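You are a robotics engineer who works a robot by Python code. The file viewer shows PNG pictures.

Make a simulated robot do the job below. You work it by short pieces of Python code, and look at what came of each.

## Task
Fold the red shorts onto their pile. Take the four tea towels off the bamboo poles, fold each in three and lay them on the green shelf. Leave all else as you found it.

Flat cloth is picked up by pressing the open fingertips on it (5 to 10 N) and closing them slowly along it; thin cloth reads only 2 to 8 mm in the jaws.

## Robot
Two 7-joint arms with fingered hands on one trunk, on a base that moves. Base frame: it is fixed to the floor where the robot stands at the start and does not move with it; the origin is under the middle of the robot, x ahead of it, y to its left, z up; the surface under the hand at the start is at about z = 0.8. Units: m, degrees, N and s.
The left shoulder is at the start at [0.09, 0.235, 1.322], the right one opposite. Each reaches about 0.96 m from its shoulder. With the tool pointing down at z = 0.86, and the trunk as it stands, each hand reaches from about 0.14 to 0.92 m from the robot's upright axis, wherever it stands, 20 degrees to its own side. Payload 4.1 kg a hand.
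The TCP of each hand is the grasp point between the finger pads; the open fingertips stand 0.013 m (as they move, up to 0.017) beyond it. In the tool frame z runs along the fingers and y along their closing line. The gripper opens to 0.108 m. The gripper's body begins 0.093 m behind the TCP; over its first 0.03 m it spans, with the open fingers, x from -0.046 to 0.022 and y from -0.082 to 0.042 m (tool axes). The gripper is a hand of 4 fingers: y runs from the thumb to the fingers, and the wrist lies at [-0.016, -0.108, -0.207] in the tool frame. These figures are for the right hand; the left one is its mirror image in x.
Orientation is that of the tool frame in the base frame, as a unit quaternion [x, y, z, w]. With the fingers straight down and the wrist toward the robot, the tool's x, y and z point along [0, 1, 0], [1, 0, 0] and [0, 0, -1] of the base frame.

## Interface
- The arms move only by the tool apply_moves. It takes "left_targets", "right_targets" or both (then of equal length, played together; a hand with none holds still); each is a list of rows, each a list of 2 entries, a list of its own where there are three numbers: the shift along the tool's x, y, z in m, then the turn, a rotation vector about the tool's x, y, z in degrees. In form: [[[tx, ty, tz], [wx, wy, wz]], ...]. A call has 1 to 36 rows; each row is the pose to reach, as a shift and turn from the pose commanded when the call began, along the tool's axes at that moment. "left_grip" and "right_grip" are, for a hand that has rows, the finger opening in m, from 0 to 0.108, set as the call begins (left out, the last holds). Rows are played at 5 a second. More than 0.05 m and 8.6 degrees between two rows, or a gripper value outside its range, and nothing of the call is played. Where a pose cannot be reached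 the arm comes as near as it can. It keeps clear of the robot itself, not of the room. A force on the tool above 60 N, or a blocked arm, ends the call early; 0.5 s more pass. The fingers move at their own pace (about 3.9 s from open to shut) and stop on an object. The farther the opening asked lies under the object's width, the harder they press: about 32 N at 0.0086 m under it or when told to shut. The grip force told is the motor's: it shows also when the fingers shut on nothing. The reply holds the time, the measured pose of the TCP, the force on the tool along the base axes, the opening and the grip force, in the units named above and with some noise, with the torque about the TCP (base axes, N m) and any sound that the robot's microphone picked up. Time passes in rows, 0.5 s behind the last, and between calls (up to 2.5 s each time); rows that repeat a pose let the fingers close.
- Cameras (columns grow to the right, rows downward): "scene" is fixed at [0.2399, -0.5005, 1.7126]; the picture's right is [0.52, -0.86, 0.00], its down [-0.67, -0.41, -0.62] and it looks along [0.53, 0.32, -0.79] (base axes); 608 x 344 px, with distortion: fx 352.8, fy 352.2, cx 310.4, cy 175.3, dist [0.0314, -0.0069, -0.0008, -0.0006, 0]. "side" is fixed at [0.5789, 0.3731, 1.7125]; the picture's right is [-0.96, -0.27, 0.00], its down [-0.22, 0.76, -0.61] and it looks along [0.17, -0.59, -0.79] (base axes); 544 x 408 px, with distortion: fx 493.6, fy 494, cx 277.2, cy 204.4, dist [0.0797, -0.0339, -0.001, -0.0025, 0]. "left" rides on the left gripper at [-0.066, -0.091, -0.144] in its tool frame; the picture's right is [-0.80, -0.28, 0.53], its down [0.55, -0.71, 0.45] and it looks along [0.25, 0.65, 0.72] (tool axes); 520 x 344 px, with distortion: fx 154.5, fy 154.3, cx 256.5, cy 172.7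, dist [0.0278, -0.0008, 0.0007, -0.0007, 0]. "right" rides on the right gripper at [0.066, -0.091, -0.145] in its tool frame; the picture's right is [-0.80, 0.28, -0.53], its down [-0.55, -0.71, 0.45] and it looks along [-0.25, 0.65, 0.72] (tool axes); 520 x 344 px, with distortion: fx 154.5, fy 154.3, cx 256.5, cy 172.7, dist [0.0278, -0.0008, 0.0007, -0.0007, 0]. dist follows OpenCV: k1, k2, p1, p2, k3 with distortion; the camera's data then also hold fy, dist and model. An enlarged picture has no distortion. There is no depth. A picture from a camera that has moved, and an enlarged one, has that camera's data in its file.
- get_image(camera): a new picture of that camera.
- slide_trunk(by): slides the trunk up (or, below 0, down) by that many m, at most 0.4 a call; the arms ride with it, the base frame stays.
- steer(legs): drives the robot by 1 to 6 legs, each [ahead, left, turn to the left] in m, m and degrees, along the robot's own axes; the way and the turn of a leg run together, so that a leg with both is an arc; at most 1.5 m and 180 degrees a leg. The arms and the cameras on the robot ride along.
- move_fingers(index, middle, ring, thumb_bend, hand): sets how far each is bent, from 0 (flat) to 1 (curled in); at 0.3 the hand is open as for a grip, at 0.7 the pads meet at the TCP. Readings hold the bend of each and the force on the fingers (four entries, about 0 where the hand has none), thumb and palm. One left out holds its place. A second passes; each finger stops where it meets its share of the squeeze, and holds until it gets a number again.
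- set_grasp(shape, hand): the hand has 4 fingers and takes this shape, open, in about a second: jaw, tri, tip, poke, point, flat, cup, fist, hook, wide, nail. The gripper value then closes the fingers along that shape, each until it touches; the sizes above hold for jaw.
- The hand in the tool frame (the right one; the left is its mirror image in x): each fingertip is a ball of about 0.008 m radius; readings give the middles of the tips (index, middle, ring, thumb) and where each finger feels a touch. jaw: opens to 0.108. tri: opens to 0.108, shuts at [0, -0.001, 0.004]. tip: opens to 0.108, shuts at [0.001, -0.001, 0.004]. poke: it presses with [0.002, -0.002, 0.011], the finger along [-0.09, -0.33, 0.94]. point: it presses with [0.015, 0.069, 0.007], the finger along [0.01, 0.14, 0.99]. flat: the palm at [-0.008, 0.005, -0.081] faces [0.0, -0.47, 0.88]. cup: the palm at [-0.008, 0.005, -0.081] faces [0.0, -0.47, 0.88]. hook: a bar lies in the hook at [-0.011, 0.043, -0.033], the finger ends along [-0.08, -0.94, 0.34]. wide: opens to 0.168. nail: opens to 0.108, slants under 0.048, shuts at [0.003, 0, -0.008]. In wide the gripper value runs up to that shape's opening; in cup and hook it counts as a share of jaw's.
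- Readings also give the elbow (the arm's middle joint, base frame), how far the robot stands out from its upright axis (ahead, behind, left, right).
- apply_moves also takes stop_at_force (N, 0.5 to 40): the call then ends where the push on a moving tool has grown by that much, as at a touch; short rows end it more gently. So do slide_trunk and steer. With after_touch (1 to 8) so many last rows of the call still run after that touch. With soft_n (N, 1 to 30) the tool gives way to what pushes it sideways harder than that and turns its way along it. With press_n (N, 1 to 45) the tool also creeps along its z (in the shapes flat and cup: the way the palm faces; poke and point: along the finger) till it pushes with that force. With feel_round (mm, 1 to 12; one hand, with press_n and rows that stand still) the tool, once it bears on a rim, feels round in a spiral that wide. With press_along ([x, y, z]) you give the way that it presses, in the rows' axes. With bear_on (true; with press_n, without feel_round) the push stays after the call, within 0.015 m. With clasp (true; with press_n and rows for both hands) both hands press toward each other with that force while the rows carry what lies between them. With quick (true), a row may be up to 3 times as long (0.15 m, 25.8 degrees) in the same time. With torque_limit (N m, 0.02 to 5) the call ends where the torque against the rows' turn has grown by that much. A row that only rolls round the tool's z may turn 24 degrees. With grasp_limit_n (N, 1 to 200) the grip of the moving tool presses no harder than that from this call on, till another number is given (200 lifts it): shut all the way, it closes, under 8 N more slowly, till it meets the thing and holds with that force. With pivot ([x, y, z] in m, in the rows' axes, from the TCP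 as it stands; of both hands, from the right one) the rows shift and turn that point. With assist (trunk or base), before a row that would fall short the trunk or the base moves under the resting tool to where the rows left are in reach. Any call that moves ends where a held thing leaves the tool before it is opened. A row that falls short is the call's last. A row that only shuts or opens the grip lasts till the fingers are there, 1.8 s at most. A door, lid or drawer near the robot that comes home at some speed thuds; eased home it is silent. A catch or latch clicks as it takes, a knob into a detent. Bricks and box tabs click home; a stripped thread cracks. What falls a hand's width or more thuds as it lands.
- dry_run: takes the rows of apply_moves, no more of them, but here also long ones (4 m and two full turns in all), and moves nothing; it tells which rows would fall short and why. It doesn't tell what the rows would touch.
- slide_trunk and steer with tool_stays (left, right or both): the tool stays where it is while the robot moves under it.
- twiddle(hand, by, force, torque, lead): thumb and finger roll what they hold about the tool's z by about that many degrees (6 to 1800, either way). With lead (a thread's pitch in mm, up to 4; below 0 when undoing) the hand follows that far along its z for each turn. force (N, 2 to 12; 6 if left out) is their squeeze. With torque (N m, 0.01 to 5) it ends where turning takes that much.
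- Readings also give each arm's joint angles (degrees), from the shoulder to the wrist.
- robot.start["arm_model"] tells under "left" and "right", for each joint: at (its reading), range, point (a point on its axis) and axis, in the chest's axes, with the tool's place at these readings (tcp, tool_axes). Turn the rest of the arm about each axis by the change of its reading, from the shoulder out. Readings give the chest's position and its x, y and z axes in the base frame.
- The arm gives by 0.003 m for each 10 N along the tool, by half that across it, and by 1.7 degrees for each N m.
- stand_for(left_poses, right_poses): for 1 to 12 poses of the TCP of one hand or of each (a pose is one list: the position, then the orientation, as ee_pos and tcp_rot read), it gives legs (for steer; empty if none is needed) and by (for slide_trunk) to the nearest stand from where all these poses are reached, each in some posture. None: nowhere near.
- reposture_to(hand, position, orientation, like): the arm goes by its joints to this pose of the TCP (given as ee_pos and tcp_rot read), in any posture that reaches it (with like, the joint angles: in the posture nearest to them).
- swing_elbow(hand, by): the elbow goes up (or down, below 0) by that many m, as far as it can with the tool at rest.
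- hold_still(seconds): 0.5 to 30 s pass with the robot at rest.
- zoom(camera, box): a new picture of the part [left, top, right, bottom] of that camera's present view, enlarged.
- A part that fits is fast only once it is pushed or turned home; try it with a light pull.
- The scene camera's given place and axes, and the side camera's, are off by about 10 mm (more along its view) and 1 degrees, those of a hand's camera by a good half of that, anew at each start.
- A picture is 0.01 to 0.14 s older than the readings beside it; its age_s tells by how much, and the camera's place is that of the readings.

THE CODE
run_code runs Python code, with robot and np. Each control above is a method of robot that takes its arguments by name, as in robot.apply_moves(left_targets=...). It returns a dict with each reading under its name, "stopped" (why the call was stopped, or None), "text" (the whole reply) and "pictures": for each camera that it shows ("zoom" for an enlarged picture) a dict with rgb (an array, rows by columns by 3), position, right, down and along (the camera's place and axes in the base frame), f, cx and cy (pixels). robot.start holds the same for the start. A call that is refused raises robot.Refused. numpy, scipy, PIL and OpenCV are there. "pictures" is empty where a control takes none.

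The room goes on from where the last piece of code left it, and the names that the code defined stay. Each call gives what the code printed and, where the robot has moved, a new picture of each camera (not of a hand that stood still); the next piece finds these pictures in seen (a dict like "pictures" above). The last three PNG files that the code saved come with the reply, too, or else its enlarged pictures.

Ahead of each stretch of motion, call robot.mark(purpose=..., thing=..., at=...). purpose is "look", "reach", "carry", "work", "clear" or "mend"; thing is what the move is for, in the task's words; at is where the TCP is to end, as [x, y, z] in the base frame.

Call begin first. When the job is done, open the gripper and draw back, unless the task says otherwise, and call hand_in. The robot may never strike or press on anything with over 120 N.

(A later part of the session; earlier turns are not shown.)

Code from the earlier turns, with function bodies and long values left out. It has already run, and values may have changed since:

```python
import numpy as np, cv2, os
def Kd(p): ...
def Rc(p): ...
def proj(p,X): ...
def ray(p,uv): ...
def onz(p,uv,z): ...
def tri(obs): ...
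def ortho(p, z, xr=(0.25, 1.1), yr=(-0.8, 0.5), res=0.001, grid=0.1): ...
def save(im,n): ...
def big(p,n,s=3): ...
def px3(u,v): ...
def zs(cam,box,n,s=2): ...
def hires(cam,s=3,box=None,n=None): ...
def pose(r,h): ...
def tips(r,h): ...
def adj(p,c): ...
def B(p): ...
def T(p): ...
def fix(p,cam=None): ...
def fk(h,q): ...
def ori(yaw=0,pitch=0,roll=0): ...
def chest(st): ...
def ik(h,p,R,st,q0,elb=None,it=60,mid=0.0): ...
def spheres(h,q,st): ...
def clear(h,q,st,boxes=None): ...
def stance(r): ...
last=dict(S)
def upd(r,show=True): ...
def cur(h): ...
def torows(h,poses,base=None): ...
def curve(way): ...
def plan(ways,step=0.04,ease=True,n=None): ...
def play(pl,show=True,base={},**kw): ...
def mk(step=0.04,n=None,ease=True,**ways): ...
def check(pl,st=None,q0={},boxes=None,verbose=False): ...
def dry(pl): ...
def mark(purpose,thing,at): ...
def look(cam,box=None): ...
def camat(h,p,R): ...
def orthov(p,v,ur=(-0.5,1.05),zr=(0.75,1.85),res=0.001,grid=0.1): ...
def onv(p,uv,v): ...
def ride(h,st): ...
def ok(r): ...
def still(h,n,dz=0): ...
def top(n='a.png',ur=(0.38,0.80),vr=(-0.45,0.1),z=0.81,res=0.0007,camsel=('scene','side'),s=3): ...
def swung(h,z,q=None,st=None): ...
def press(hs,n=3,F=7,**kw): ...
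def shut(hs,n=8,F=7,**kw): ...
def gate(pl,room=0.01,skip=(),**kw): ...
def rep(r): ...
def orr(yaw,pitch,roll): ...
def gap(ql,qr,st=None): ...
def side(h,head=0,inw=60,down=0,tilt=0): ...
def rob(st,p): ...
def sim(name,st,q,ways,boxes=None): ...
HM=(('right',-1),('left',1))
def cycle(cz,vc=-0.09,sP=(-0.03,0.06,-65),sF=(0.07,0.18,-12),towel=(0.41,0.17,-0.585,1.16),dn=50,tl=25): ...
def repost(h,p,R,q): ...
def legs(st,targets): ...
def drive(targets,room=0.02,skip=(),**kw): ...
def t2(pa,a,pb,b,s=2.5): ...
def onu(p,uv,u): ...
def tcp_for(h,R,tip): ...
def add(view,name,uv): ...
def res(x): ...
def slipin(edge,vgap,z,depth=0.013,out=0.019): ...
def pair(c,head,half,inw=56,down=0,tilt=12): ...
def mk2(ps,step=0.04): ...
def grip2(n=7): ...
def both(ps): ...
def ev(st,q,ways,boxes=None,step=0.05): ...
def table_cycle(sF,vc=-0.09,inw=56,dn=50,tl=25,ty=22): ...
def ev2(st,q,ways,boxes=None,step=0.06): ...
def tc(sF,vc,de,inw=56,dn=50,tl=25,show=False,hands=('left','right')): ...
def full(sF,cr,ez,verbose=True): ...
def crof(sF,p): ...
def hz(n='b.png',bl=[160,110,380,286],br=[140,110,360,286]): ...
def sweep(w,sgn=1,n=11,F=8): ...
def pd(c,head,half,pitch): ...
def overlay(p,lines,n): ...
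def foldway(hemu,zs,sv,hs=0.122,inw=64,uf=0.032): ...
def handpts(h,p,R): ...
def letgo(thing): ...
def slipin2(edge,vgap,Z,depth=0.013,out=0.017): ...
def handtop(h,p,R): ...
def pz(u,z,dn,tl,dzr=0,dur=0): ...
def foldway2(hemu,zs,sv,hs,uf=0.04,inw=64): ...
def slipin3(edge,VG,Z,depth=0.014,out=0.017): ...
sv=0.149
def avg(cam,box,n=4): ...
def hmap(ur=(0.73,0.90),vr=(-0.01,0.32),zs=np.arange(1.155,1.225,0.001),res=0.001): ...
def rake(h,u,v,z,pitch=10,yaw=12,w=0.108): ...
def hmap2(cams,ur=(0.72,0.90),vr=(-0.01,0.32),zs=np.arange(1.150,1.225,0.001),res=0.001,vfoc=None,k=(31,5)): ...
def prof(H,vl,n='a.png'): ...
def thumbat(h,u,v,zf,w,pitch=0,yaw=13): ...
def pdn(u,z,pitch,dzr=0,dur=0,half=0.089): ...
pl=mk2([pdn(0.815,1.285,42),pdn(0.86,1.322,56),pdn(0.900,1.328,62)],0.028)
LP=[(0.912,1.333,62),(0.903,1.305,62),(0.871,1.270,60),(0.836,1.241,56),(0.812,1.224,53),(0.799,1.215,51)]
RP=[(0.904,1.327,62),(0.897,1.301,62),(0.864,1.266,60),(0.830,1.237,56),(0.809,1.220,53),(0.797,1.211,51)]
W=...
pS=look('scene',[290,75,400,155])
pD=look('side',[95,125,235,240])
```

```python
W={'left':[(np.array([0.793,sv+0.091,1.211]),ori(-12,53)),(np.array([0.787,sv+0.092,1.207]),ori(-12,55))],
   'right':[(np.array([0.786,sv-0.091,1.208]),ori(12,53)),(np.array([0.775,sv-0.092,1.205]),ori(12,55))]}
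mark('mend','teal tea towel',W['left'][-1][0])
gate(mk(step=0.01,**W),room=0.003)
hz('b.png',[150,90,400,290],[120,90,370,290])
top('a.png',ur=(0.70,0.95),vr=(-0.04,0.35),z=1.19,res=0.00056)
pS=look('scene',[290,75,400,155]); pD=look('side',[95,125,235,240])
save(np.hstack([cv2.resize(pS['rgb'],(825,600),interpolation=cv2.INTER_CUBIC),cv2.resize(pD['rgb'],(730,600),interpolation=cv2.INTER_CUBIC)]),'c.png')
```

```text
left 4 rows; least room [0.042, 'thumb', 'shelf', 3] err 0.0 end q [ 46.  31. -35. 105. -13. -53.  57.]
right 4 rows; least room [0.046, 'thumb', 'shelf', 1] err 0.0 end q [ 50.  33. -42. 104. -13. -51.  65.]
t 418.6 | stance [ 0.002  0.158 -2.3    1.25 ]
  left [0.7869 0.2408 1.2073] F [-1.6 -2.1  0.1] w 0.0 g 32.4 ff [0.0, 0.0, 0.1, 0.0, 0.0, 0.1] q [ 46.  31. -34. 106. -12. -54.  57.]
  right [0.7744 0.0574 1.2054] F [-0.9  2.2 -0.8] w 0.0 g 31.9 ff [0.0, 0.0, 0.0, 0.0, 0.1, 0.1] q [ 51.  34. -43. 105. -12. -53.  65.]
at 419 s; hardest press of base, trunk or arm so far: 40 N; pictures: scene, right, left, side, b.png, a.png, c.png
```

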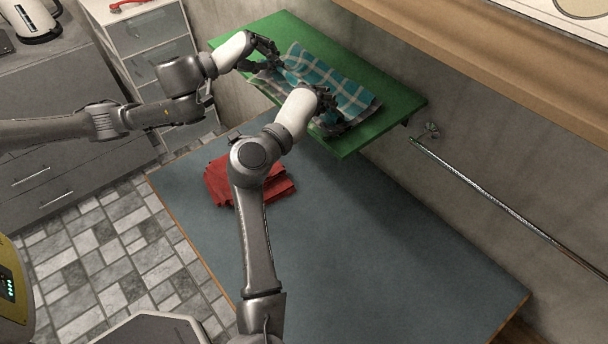

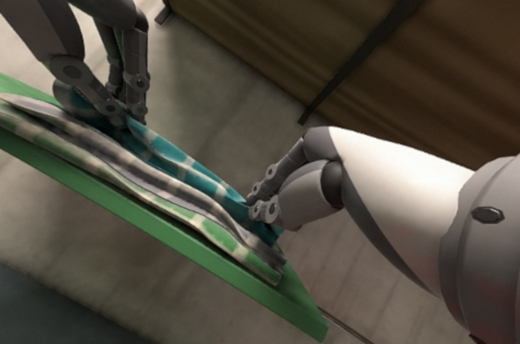

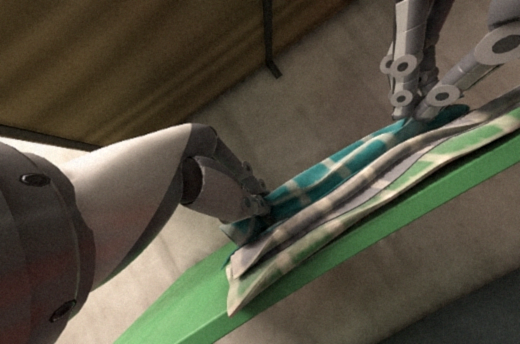

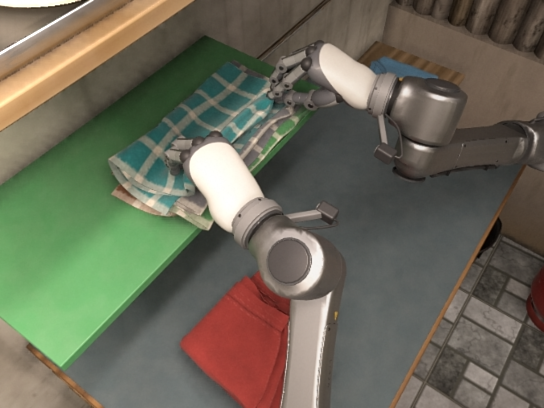

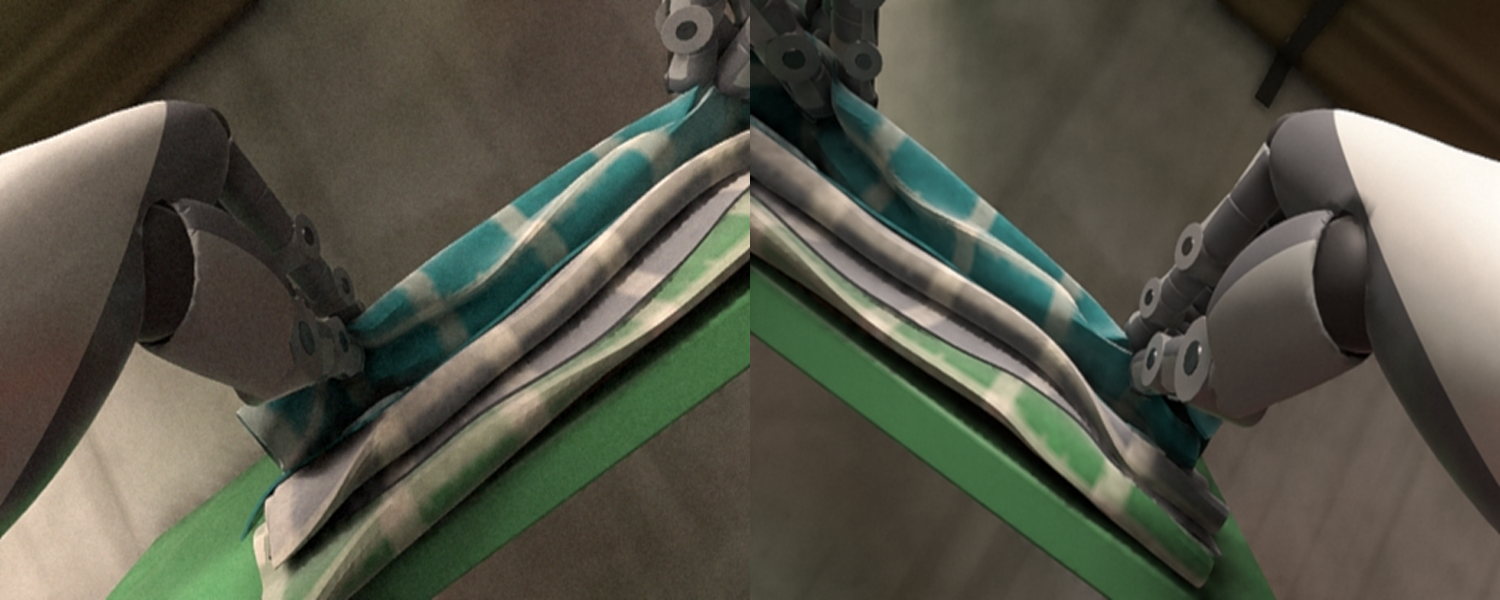

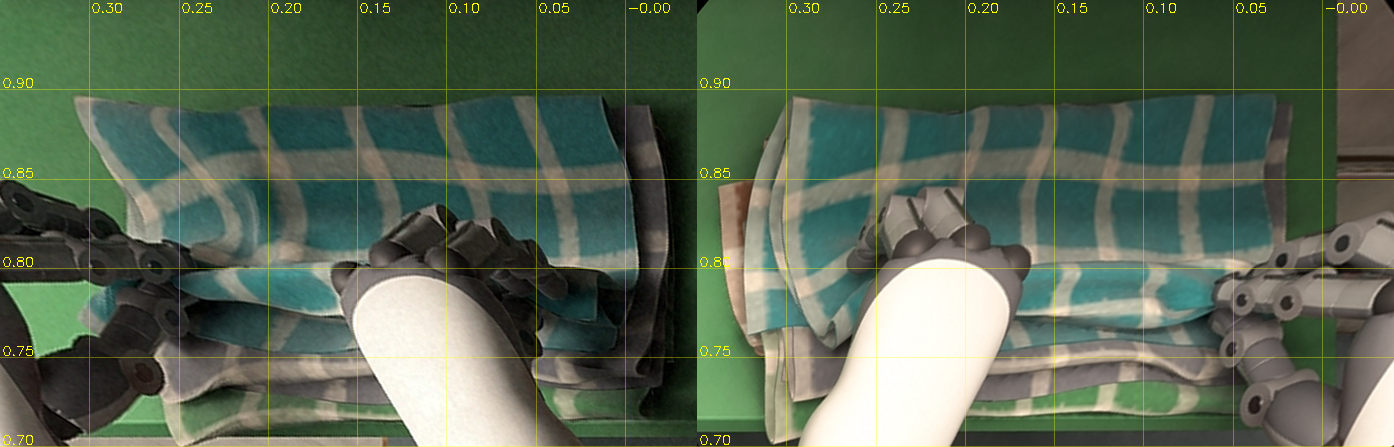

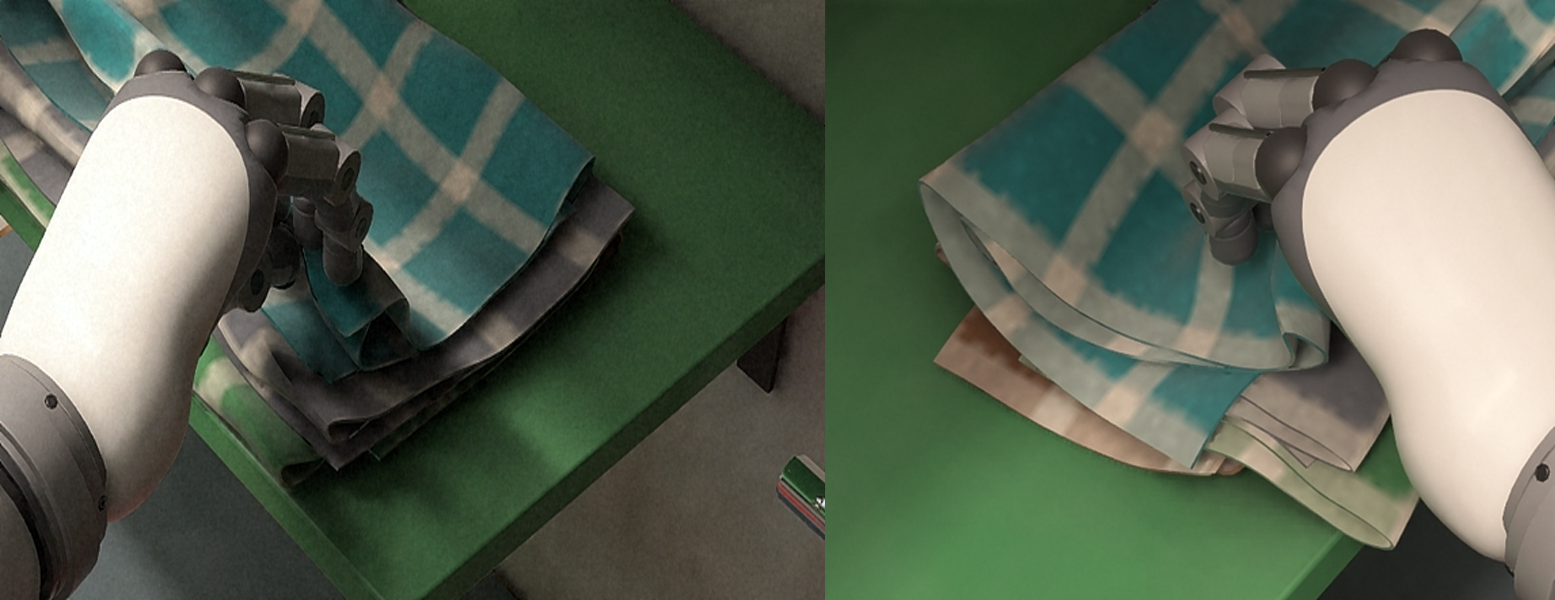

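```python
pl={}
for h,m in HM:
    p,R=cur(h)
    pl[h]=[(p+np.array([du,m*dv,dz]),R) for du,dv,dz in [(0,0,0.0015),(-0.001,0,0.003),(-0.004,0,0.004),(-0.009,0.001,0.004),(-0.016,0.002,0.004),(-0.025,0.004,0.004),(-0.036,0.006,0.004),(-0.050,0.010,0.005),(-0.066,0.016,0.008),(-0.083,0.024,0.013),(-0.096,0.031,0.018),(-0.102,0.035,0.021)]]
mark('clear','teal tea towel',pl['left'][-1][0])
gate(pl,room=0.003,left_grip=0.014,right_grip=0.014)
hz('b.png',[150,90,400,290],[120,90,370,290])
top('a.png',ur=(0.70,0.95),vr=(-0.04,0.35),z=1.185,res=0.00056)
pS=look('scene',[290,75,400,155]); pD=look('side',[95,125,235,240])
save(np.hstack([cv2.resize(pS['rgb'],(825,600),interpolation=cv2.INTER_CUBIC),cv2.resize(pD['rgb'],(730,600),interpolation=cv2.INTER_CUBIC)]),'c.png')
```

```text
right 12 rows; least room [0.048, 'thumb', 'shelf', 0] err 0.0 end q [ 45.  43. -41. 126.  -9. -64.  64.]
left 12 rows; least room [0.044, 'thumb', 'shelf', 0] err 0.0 end q [ 40.  37. -33. 127. -10. -67.  55.]
t 421.5 | stance [ 0.001  0.158 -2.3    1.249]
  left [0.6844 0.2764 1.2286] F [ 1.4 -0.1 -2.3] w 0.0153 g 0.2 ff [0.0, 0.0, 0.1, 0.0, 0.0, 0.1] q [ 40.  38. -33. 128.  -9. -67.  56.]
  right [0.6718 0.0217 1.226 ] F [-0.8  0.2 -0.6] w 0.0154 g 0.0 ff [0.0, 0.0, 0.0, 0.1, 0.1, 0.1] q [ 45.  42. -41. 127.  -9. -65.  64.]
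at 422 s; hardest press of base, trunk or arm so far: 40 N; pictures: scene, right, left, side, b.png, a.png, c.png
```

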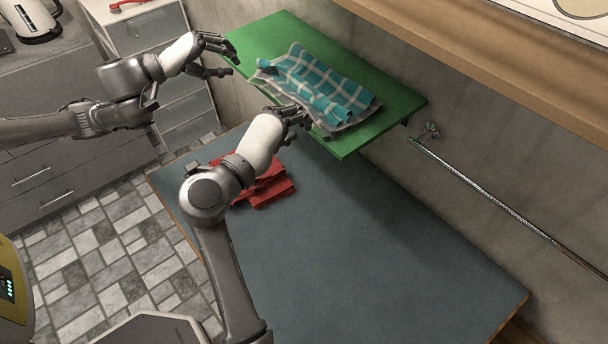

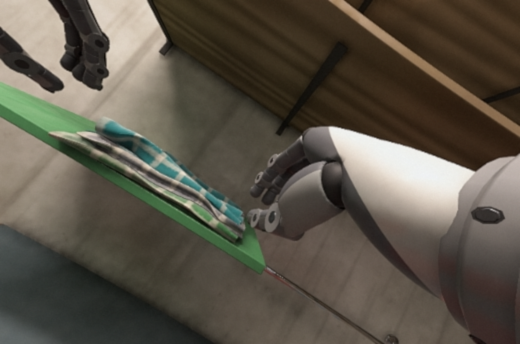

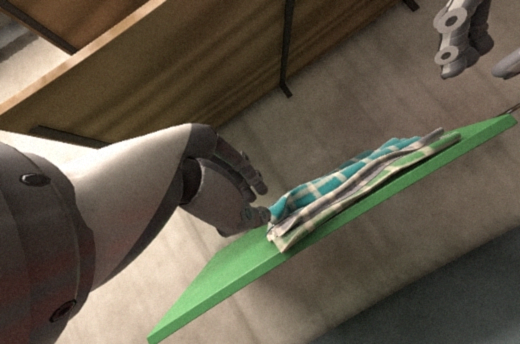

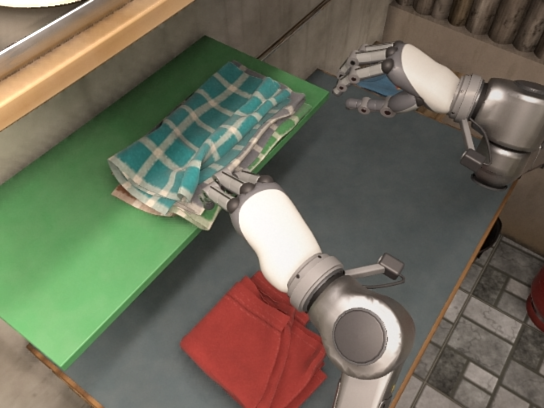

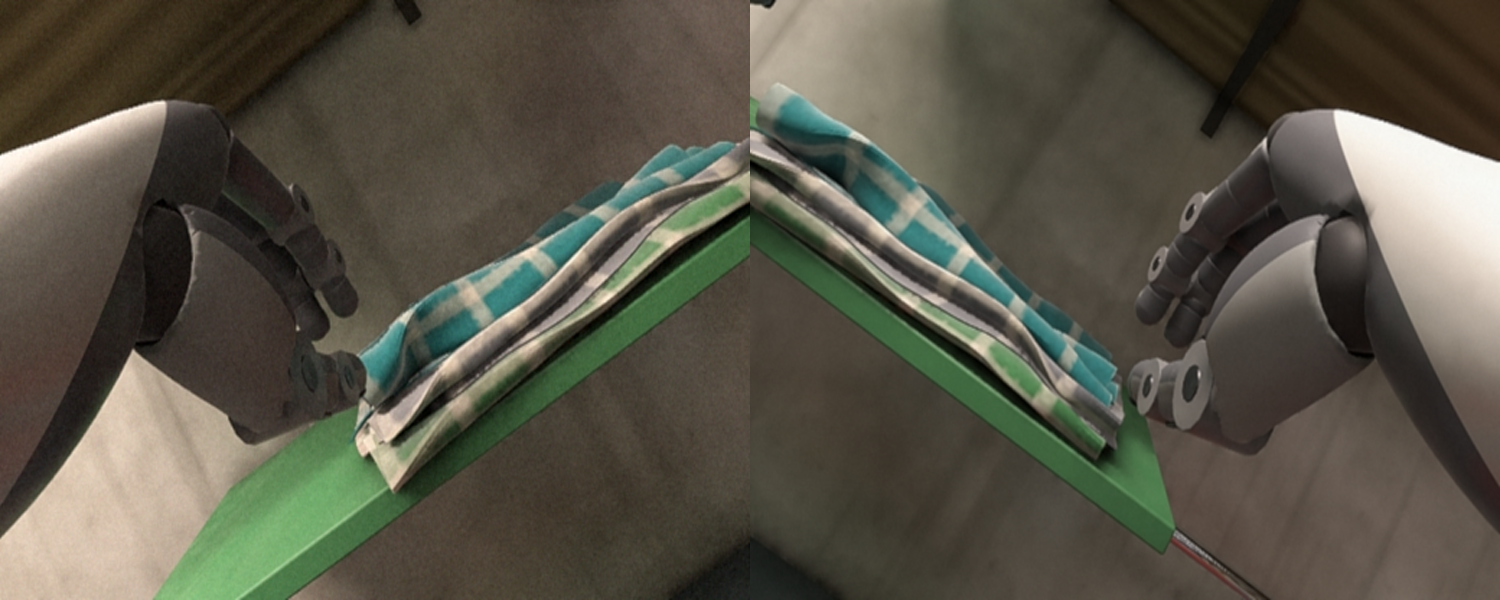

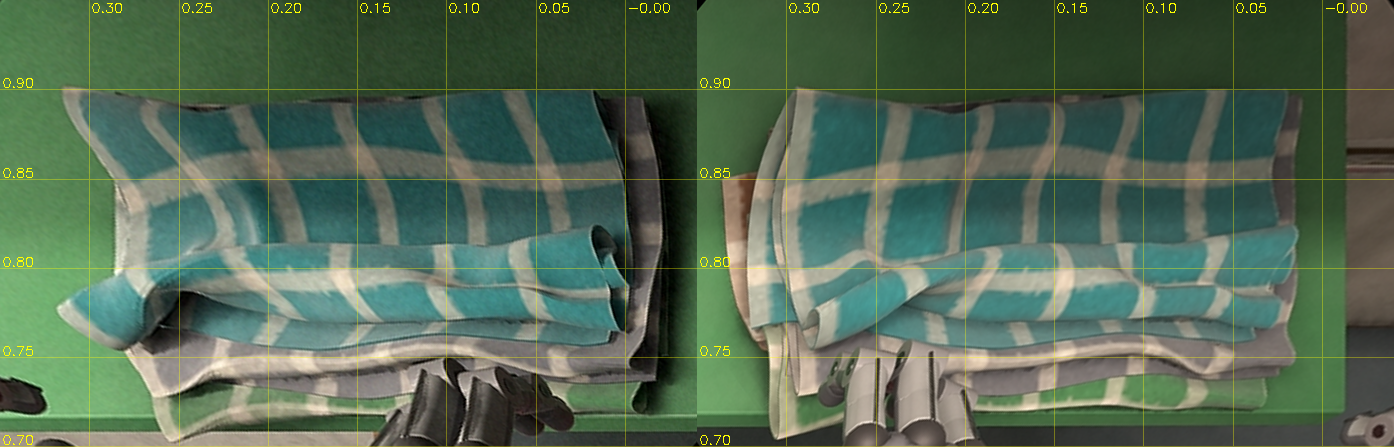

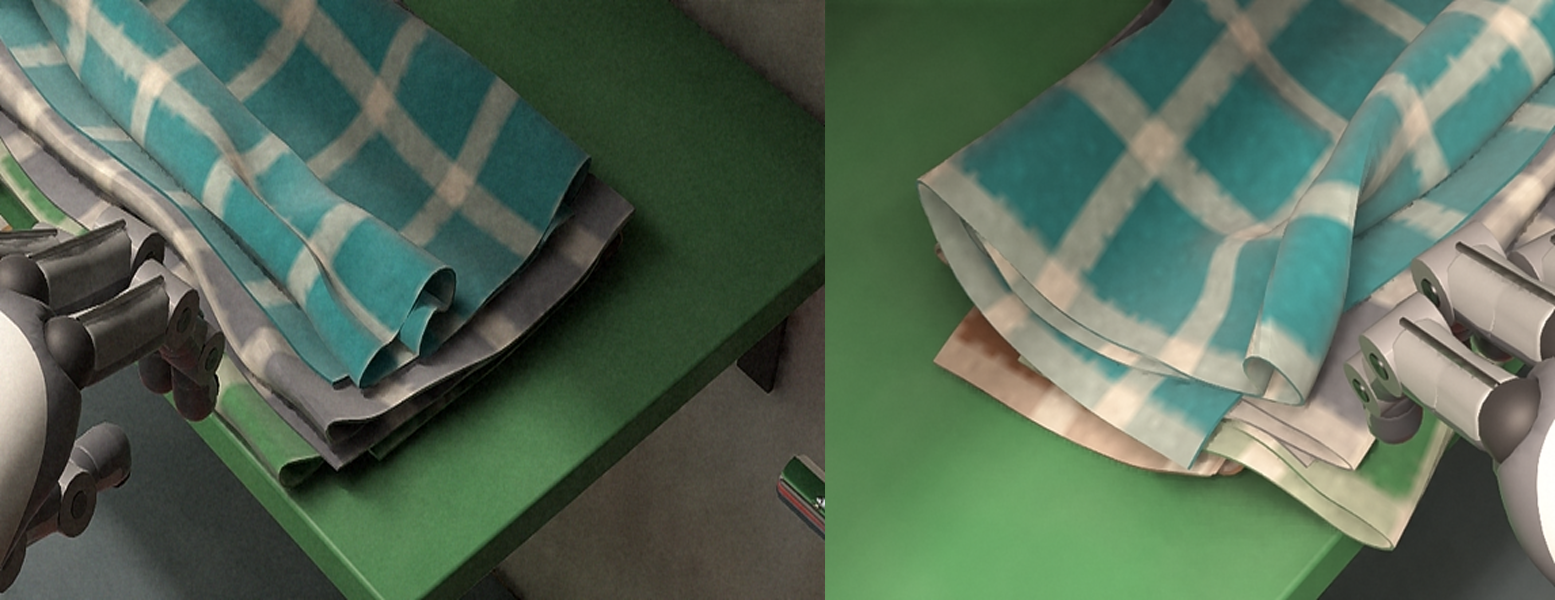

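```python
H=hmap2(('scene','side'),ur=(0.73,0.91),zs=np.arange(1.155,1.215,0.001),k=(41,5))
prof(H,(0.27,0.24,0.21,0.18,0.15,0.12,0.09,0.06,0.035))
pS=avg('scene',[300,85,385,142]); pD=avg('side',[150,75,305,205])
a=cv2.resize(pS['rgb'],None,fx=2.4,fy=2.4,interpolation=cv2.INTER_CUBIC); b=cv2.resize(pD['rgb'],None,fx=2.4,fy=2.4,interpolation=cv2.INTER_CUBIC)
save(np.clip(255*(a/255.)**0.7,0,255).astype(np.uint8),'b.png'); save(b,'c.png')
```

```text
at 422 s; hardest press of base, trunk or arm so far: 40 N; pictures: a.png, b.png, c.png
```

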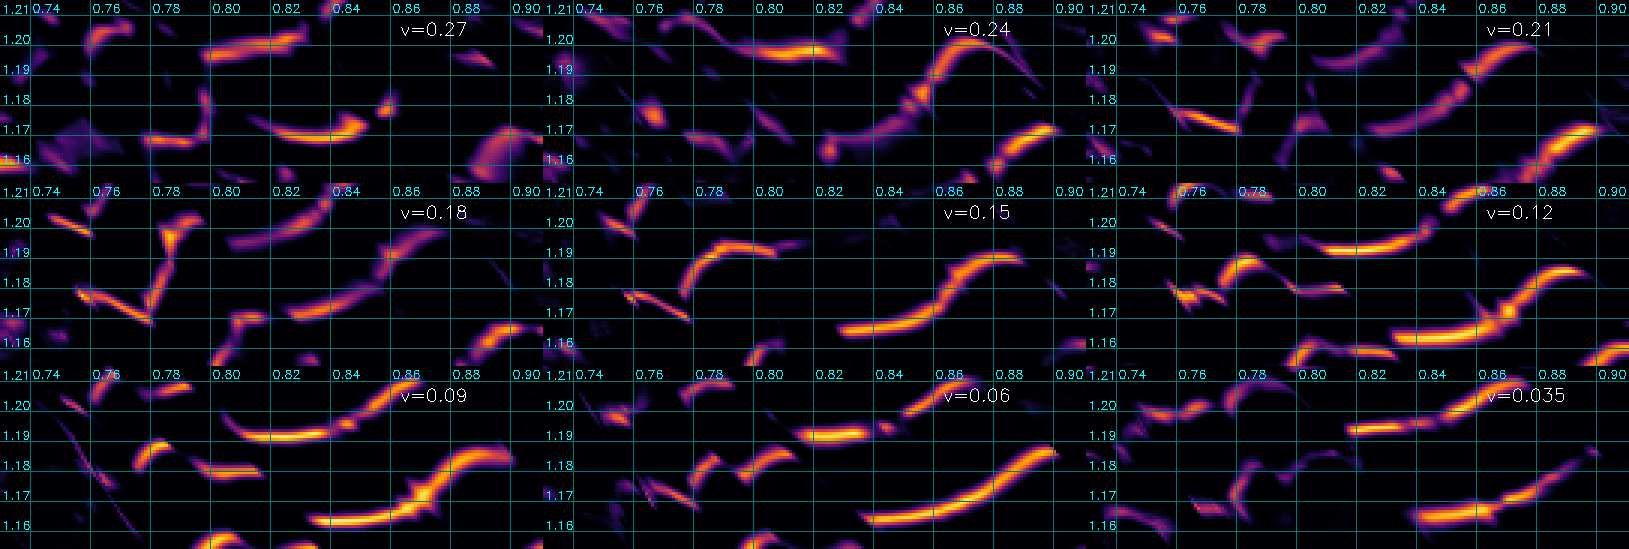

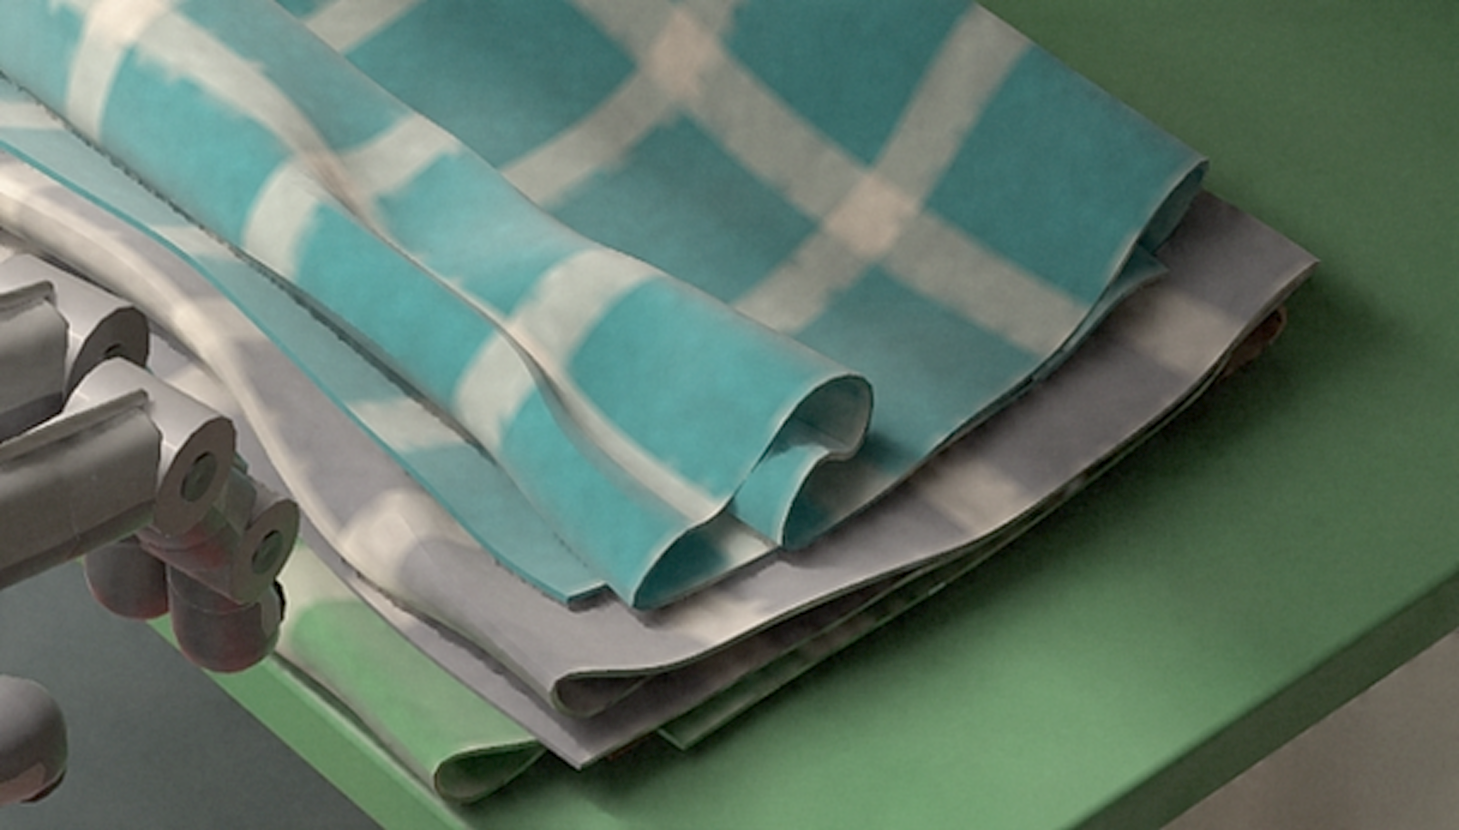

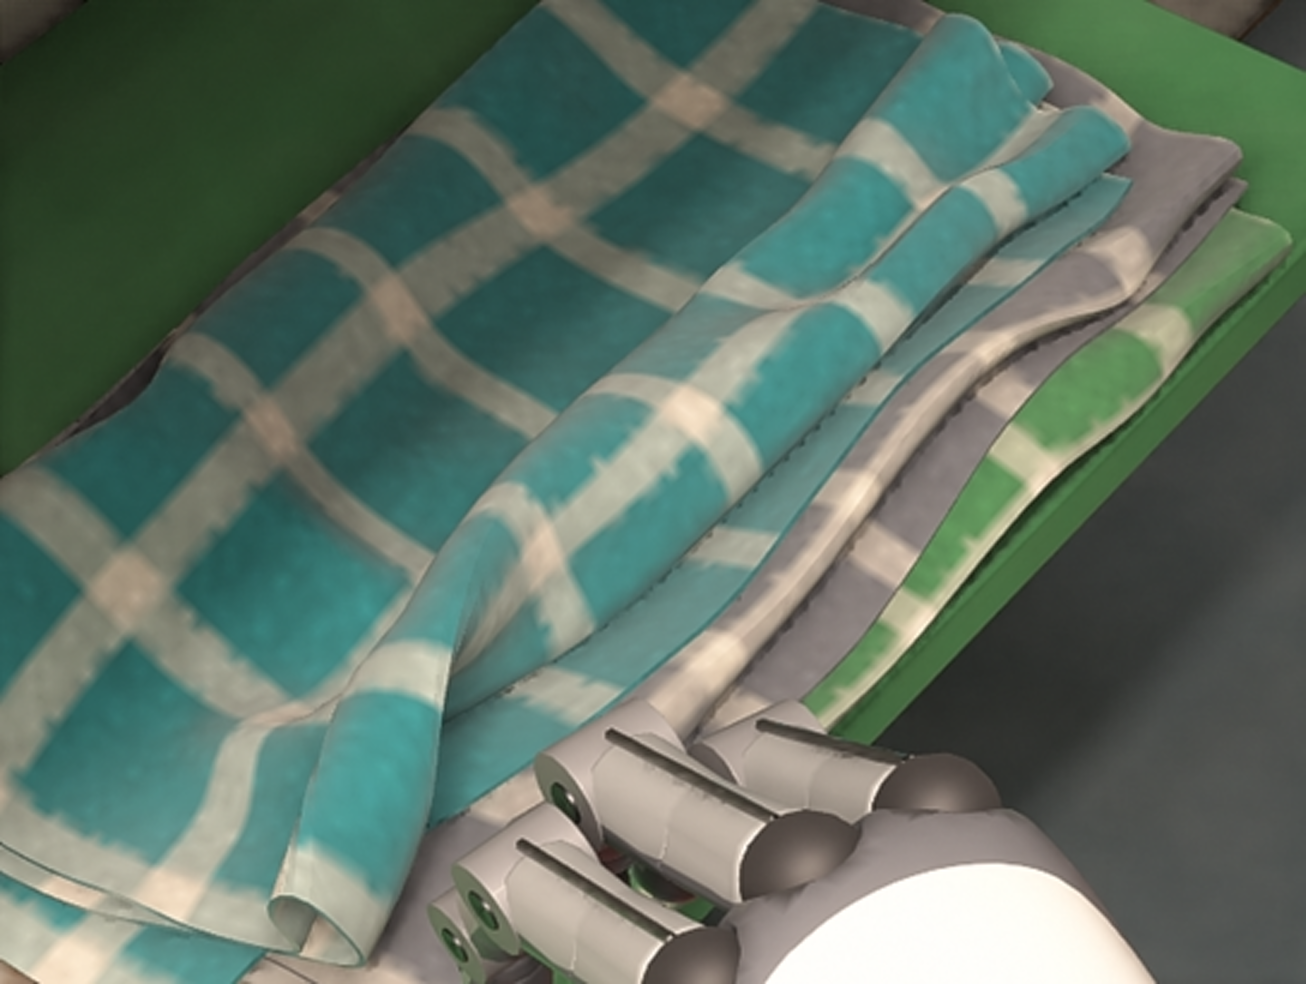

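```python
def wipe(h,u,v,z,pitch=25,yaw=15,roll=5,w=0.105):
    m=1 if h=='right' else -1
    R=ori(m*yaw,pitch,m*roll); f=np.array([-0.010*m,w/2+0.008,0.004])
    return (np.array([u,v,z])-R.apply(f),R)
WV={'left':0.176,'right':0.054}
W={'left':[wipe('left',0.77,0.215,1.255,36),wipe('left',0.812,WV['left'],1.228)],
   'right':[wipe('right',0.765,0.04,1.245,36),wipe('right',0.808,WV['right'],1.212)]}
pl=mk(n=17,**W)
for h,m in HM:
    mm=-m
    for i,(p,R) in enumerate(pl[h]):
        w=min(0.105,0.015+0.0277*0.2*(i+1))/2+0.008
        P=p+R.apply([[0.009*mm,w,0.004],[-0.01*mm,w,0.004],[-0.028*mm,w,0],[-0.004*mm,-w,0.002]])
        if i%4==0 or i>14: print(h,i,np.round(P,3).tolist())
print([round(float(np.linalg.norm((pl['left'][i][0]+pl['left'][i][1].apply([-0.066,-0.091,-0.145]))-(pl['right'][i][0]+pl['right'][i][1].apply([0.066,-0.091,-0.145])))),3) for i in (5,10,-1)])
check(pl)
print(robot.dry_run(**{h+'_targets':torows(h,ps) for h,ps in pl.items()})['text'][:300])
```

```text
right 0 [[0.685, 0.034, 1.238], [0.689, 0.015, 1.238], [0.69, -0.003, 1.241], [0.665, 0.016, 1.21]]
right 4 [[0.706, 0.041, 1.242], [0.711, 0.023, 1.241], [0.713, 0.004, 1.243], [0.669, 0.019, 1.2]]
right 8 [[0.734, 0.05, 1.239], [0.74, 0.032, 1.238], [0.743, 0.014, 1.24], [0.676, 0.022, 1.189]]
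right 12 [[0.769, 0.062, 1.23], [0.774, 0.044, 1.228], [0.778, 0.026, 1.23], [0.687, 0.026, 1.177]]
right 15 [[0.798, 0.071, 1.216], [0.804, 0.053, 1.215], [0.808, 0.035, 1.217], [0.697, 0.03, 1.165]]
right 16 [[0.802, 0.072, 1.214], [0.808, 0.054, 1.212], [0.812, 0.036, 1.214], [0.7, 0.031, 1.163]]
left 0 [[0.697, 0.262, 1.241], [0.701, 0.28, 1.241], [0.702, 0.299, 1.243], [0.677, 0.279, 1.213]]
left 4 [[0.715, 0.238, 1.246], [0.72, 0.257, 1.246], [0.722, 0.275, 1.248], [0.677, 0.26, 1.205]]
left 8 [[0.741, 0.212, 1.248], [0.746, 0.23, 1.247], [0.749, 0.248, 1.249], [0.682, 0.24, 1.198]]
left 12 [[0.773, 0.183, 1.242], [0.779, 0.201, 1.241], [0.782, 0.219, 1.243], [0.691, 0.218, 1.19]]
left 15 [[0.802, 0.161, 1.232], [0.808, 0.179, 1.23], [0.812, 0.197, 1.232], [0.701, 0.202, 1.18]]
left 16 [[0.806, 0.158, 1.23], [0.812, 0.176, 1.228], [0.816, 0.194, 1.23], [0.704, 0.199, 1.179]]
[0.183, 0.161, 0.107]
left 17 rows; least room (np.float64(0.083), 'thumb', 'shelf', 16) err 0.0 end q [ 63.  31. -37. 105.  27. -80.  51.]
right 17 rows; least room (np.float64(0.07), 'thumb', 'shelf', 16) err 0.0 end q [ 63.  43. -44. 107.  35. -67.  54.]
every row is in reach
left fingertips at the last pose, as now bent (base frame): [[0.779, -0.095, 1.21], [0.79, -0.08, 1.208], [0.8, -0.065, 1.211], [0.762, -0.072, 1.197]]
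right fingertips at the last pose, as now bent (base frame): [[0.74, -0.195, 1.194], [0.739, -0.214, 1.193], [0.737, -0.231, 1
at 422 s; hardest press of base, trunk or arm so far: 40 N; pictures: scene, side
```

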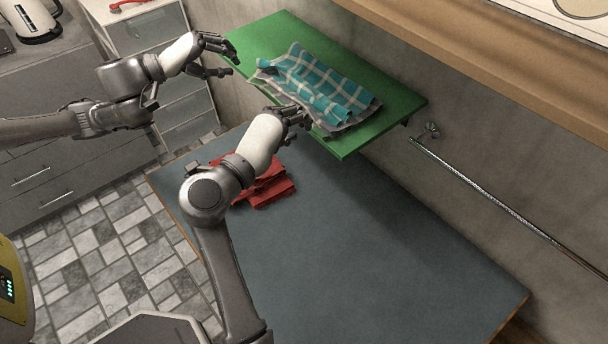

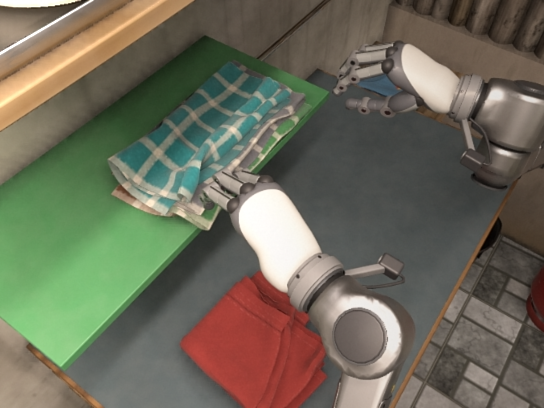

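```python
PL={'left':[(0.811,1.215),(0.806,1.204),(0.796,1.194),(0.783,1.189),(0.772,1.189)],
    'right':[(0.807,1.199),(0.805,1.188),(0.799,1.1825),(0.785,1.182),(0.772,1.184)]}
W2={h:[W[h][-1]]+[wipe(h,u,WV[h],z) for u,z in PL[h]] for h,m in HM}
p2=plan(W2,0.008,True)
full={h:pl[h]+p2[h] for h in pl}
mark('mend','teal tea towel',full['left'][-1][0])
gate(full,room=0.005,left_grip=0.105,right_grip=0.105)
for h in ('left','right'): print(h,np.round(cur(h)[0]+cur(h)[1].apply(np.array(last[h+'_fingertips'])),4).tolist())
def views():
    hz('b.png',[150,70,400,270],[120,70,370,270])
    top('a.png',ur=(0.70,0.95),vr=(-0.04,0.35),z=1.185,res=0.00056)
    pS=look('scene',[290,75,400,155]); pD=look('side',[105,125,245,240])
    save(np.hstack([cv2.resize(pS['rgb'],(825,600),interpolation=cv2.INTER_CUBIC),cv2.resize(pD['rgb'],(730,600),interpolation=cv2.INTER_CUBIC)]),'c.png')
views()
```

```text
left 27 rows; least room [0.051, 'knuckle', 'shelf', 23] err 0.0 end q [ 56.  31. -38. 114.  22. -82.  54.]
right 27 rows; least room [0.044, 'knuckle', 'shelf', 22] err 0.0 end q [ 58.  44. -45. 115.  31. -69.  57.]
t 428.0 | stance [ 0.002  0.158 -2.3    1.249]
  left [0.7155 0.1805 1.1674] F [ 0.6  1.2 -0.3] w 0.1044 g 0.1 ff [0.0, 0.0, 0.0, 0.1, 0.0, 0.0] q [ 57.  32. -38. 114.  22. -82.  54.]
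  right [0.7147 0.0492 1.1625] F [ 0.3 -0.6 -1.1] w 0.1024 g 0.0 ff [0.1, 0.0, 0.1, 0.0, 0.0, 0.1] q [ 58.  44. -44. 116.  30. -70.  57.]
left [[0.7667, 0.1579, 1.1897], [0.7719, 0.1739, 1.1886], [0.7765, 0.1927, 1.1893], [0.6657, 0.2012, 1.14]]
right [[0.7663, 0.0728, 1.1854], [0.7719, 0.0541, 1.1829], [0.7763, 0.0373, 1.1855], [0.6646, 0.029, 1.1342]]
at 428 s; hardest press of base, trunk or arm so far: 40 N; pictures: scene, right, left, side, b.png, a.png, c.png
```

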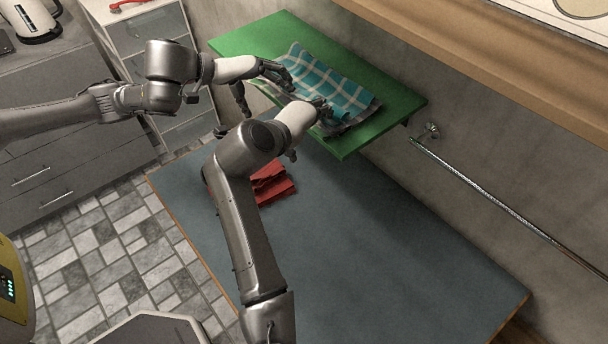

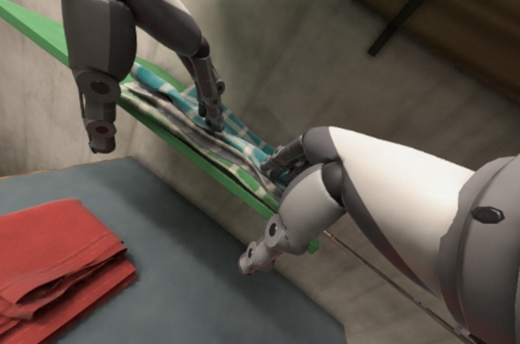

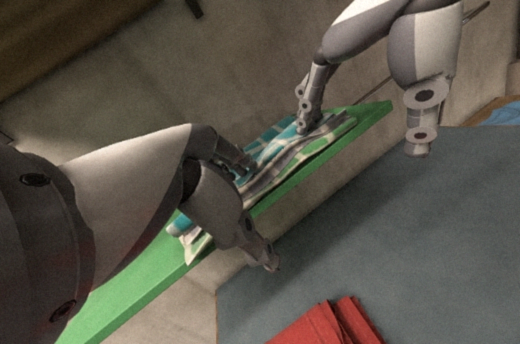

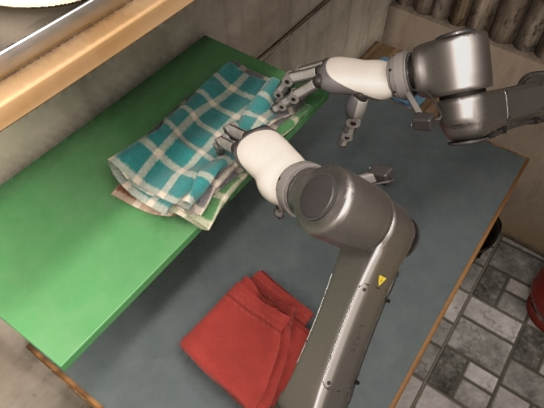

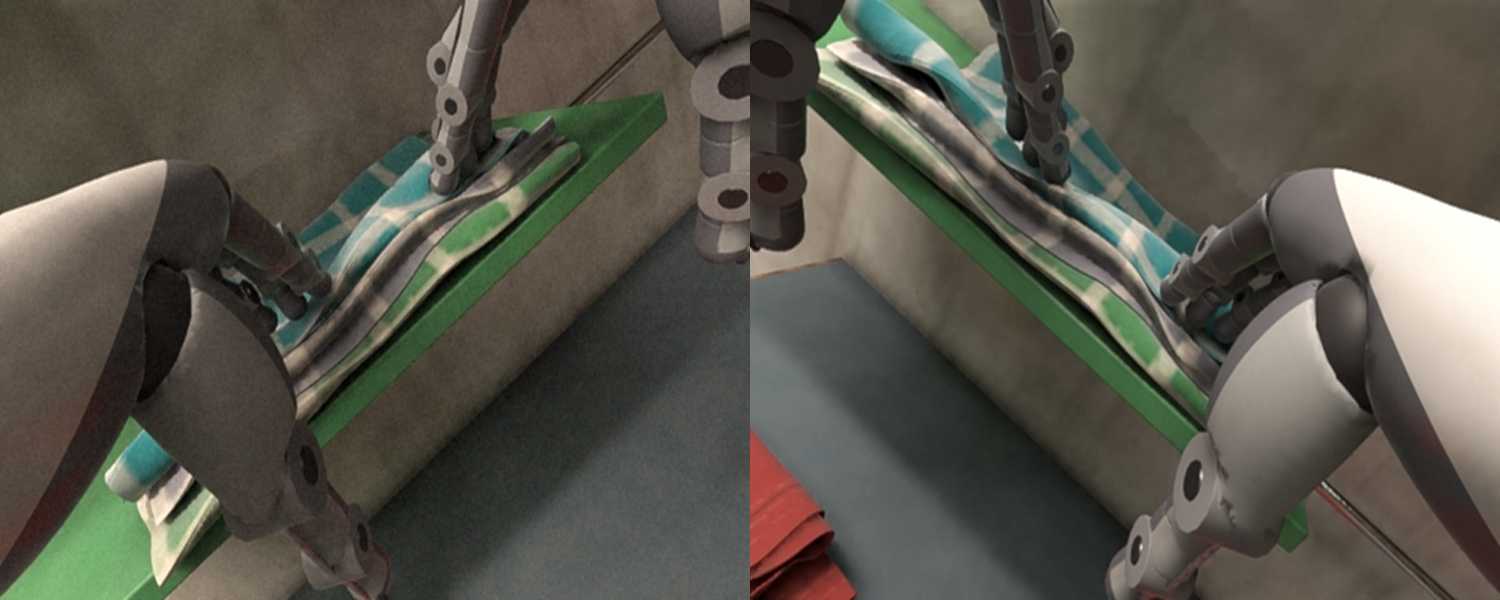

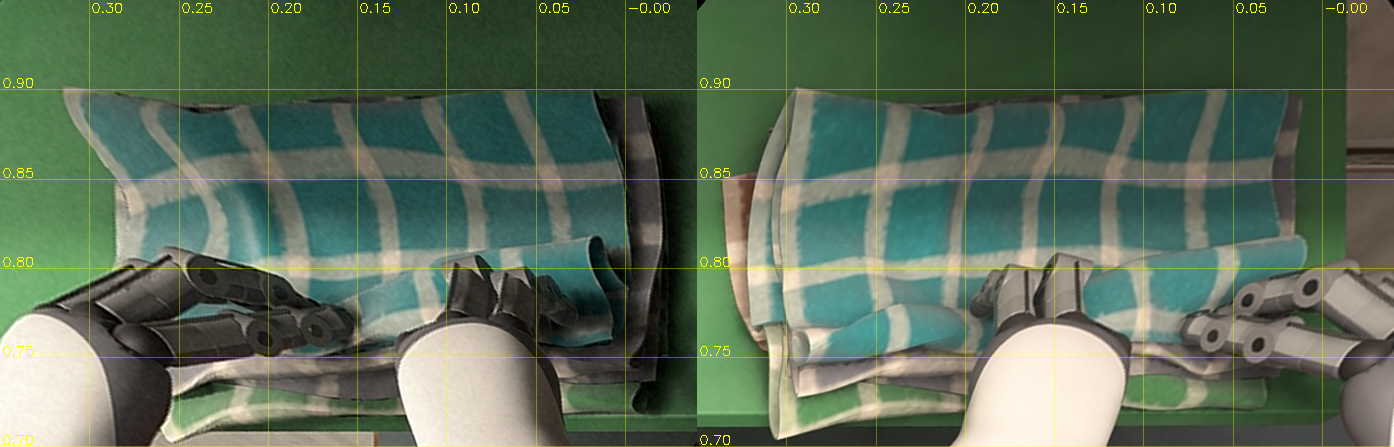

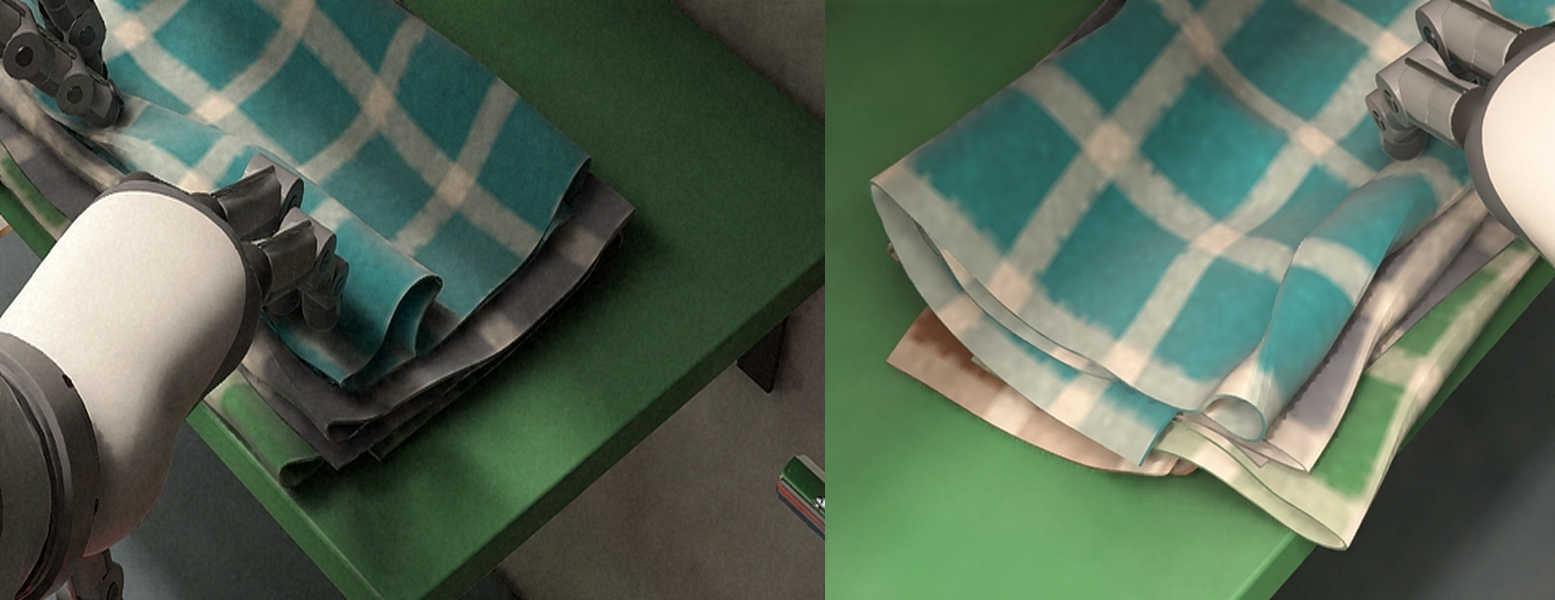

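```python
v=0.059
up_=[wipe('right',0.774,0.055,1.197),wipe('right',0.795,0.057,1.212),wipe('right',0.819,v,1.206)]
dn_=[wipe('right',u,v,z) for u,z in [(0.818,1.196),(0.809,1.186),(0.797,1.1795),(0.782,1.179),(0.769,1.181),(0.758,1.185)]]
p1=mk(step=0.016,right=up_); p2=plan({'right':[up_[-1]]+dn_},0.008,True)
full={'right':p1['right']+p2['right']}
mark('mend','teal tea towel',full['right'][-1][0])
gate(full,room=0.005)
print(np.round(cur('right')[0]+cur('right')[1].apply(np.array(last['right_fingertips'])),4).tolist())
views()
```

```text
right 17 rows; least room [0.041, 'knuckle', 'shelf', 11] err 0.0 end q [ 58.  44. -44. 118.  30. -72.  58.]
t 431.7 | stance [ 0.002  0.158 -2.3    1.249]
  left [0.7154 0.1805 1.1674] F [-1.1  2.4  2.4] w 0.1044 g 0.1 ff [0.0, 0.0, 0.1, 0.1, 0.0, 0.0] q [ 57.  32. -38. 114.  22. -82.  54.]
  right [0.7007 0.0537 1.1642] F [ 0.4 -0.2 -1.3] w 0.1024 g 0.1 ff [0.0, 0.1, 0.1, 0.0, 0.1, 0.1] q [ 58.  44. -44. 118.  30. -72.  59.]
[[0.7524, 0.0771, 1.187], [0.7579, 0.0584, 1.1844], [0.7623, 0.0415, 1.1869], [0.6504, 0.0337, 1.136]]
at 432 s; hardest press of base, trunk or arm so far: 40 N; pictures: scene, right, side, b.png, a.png, c.png
```

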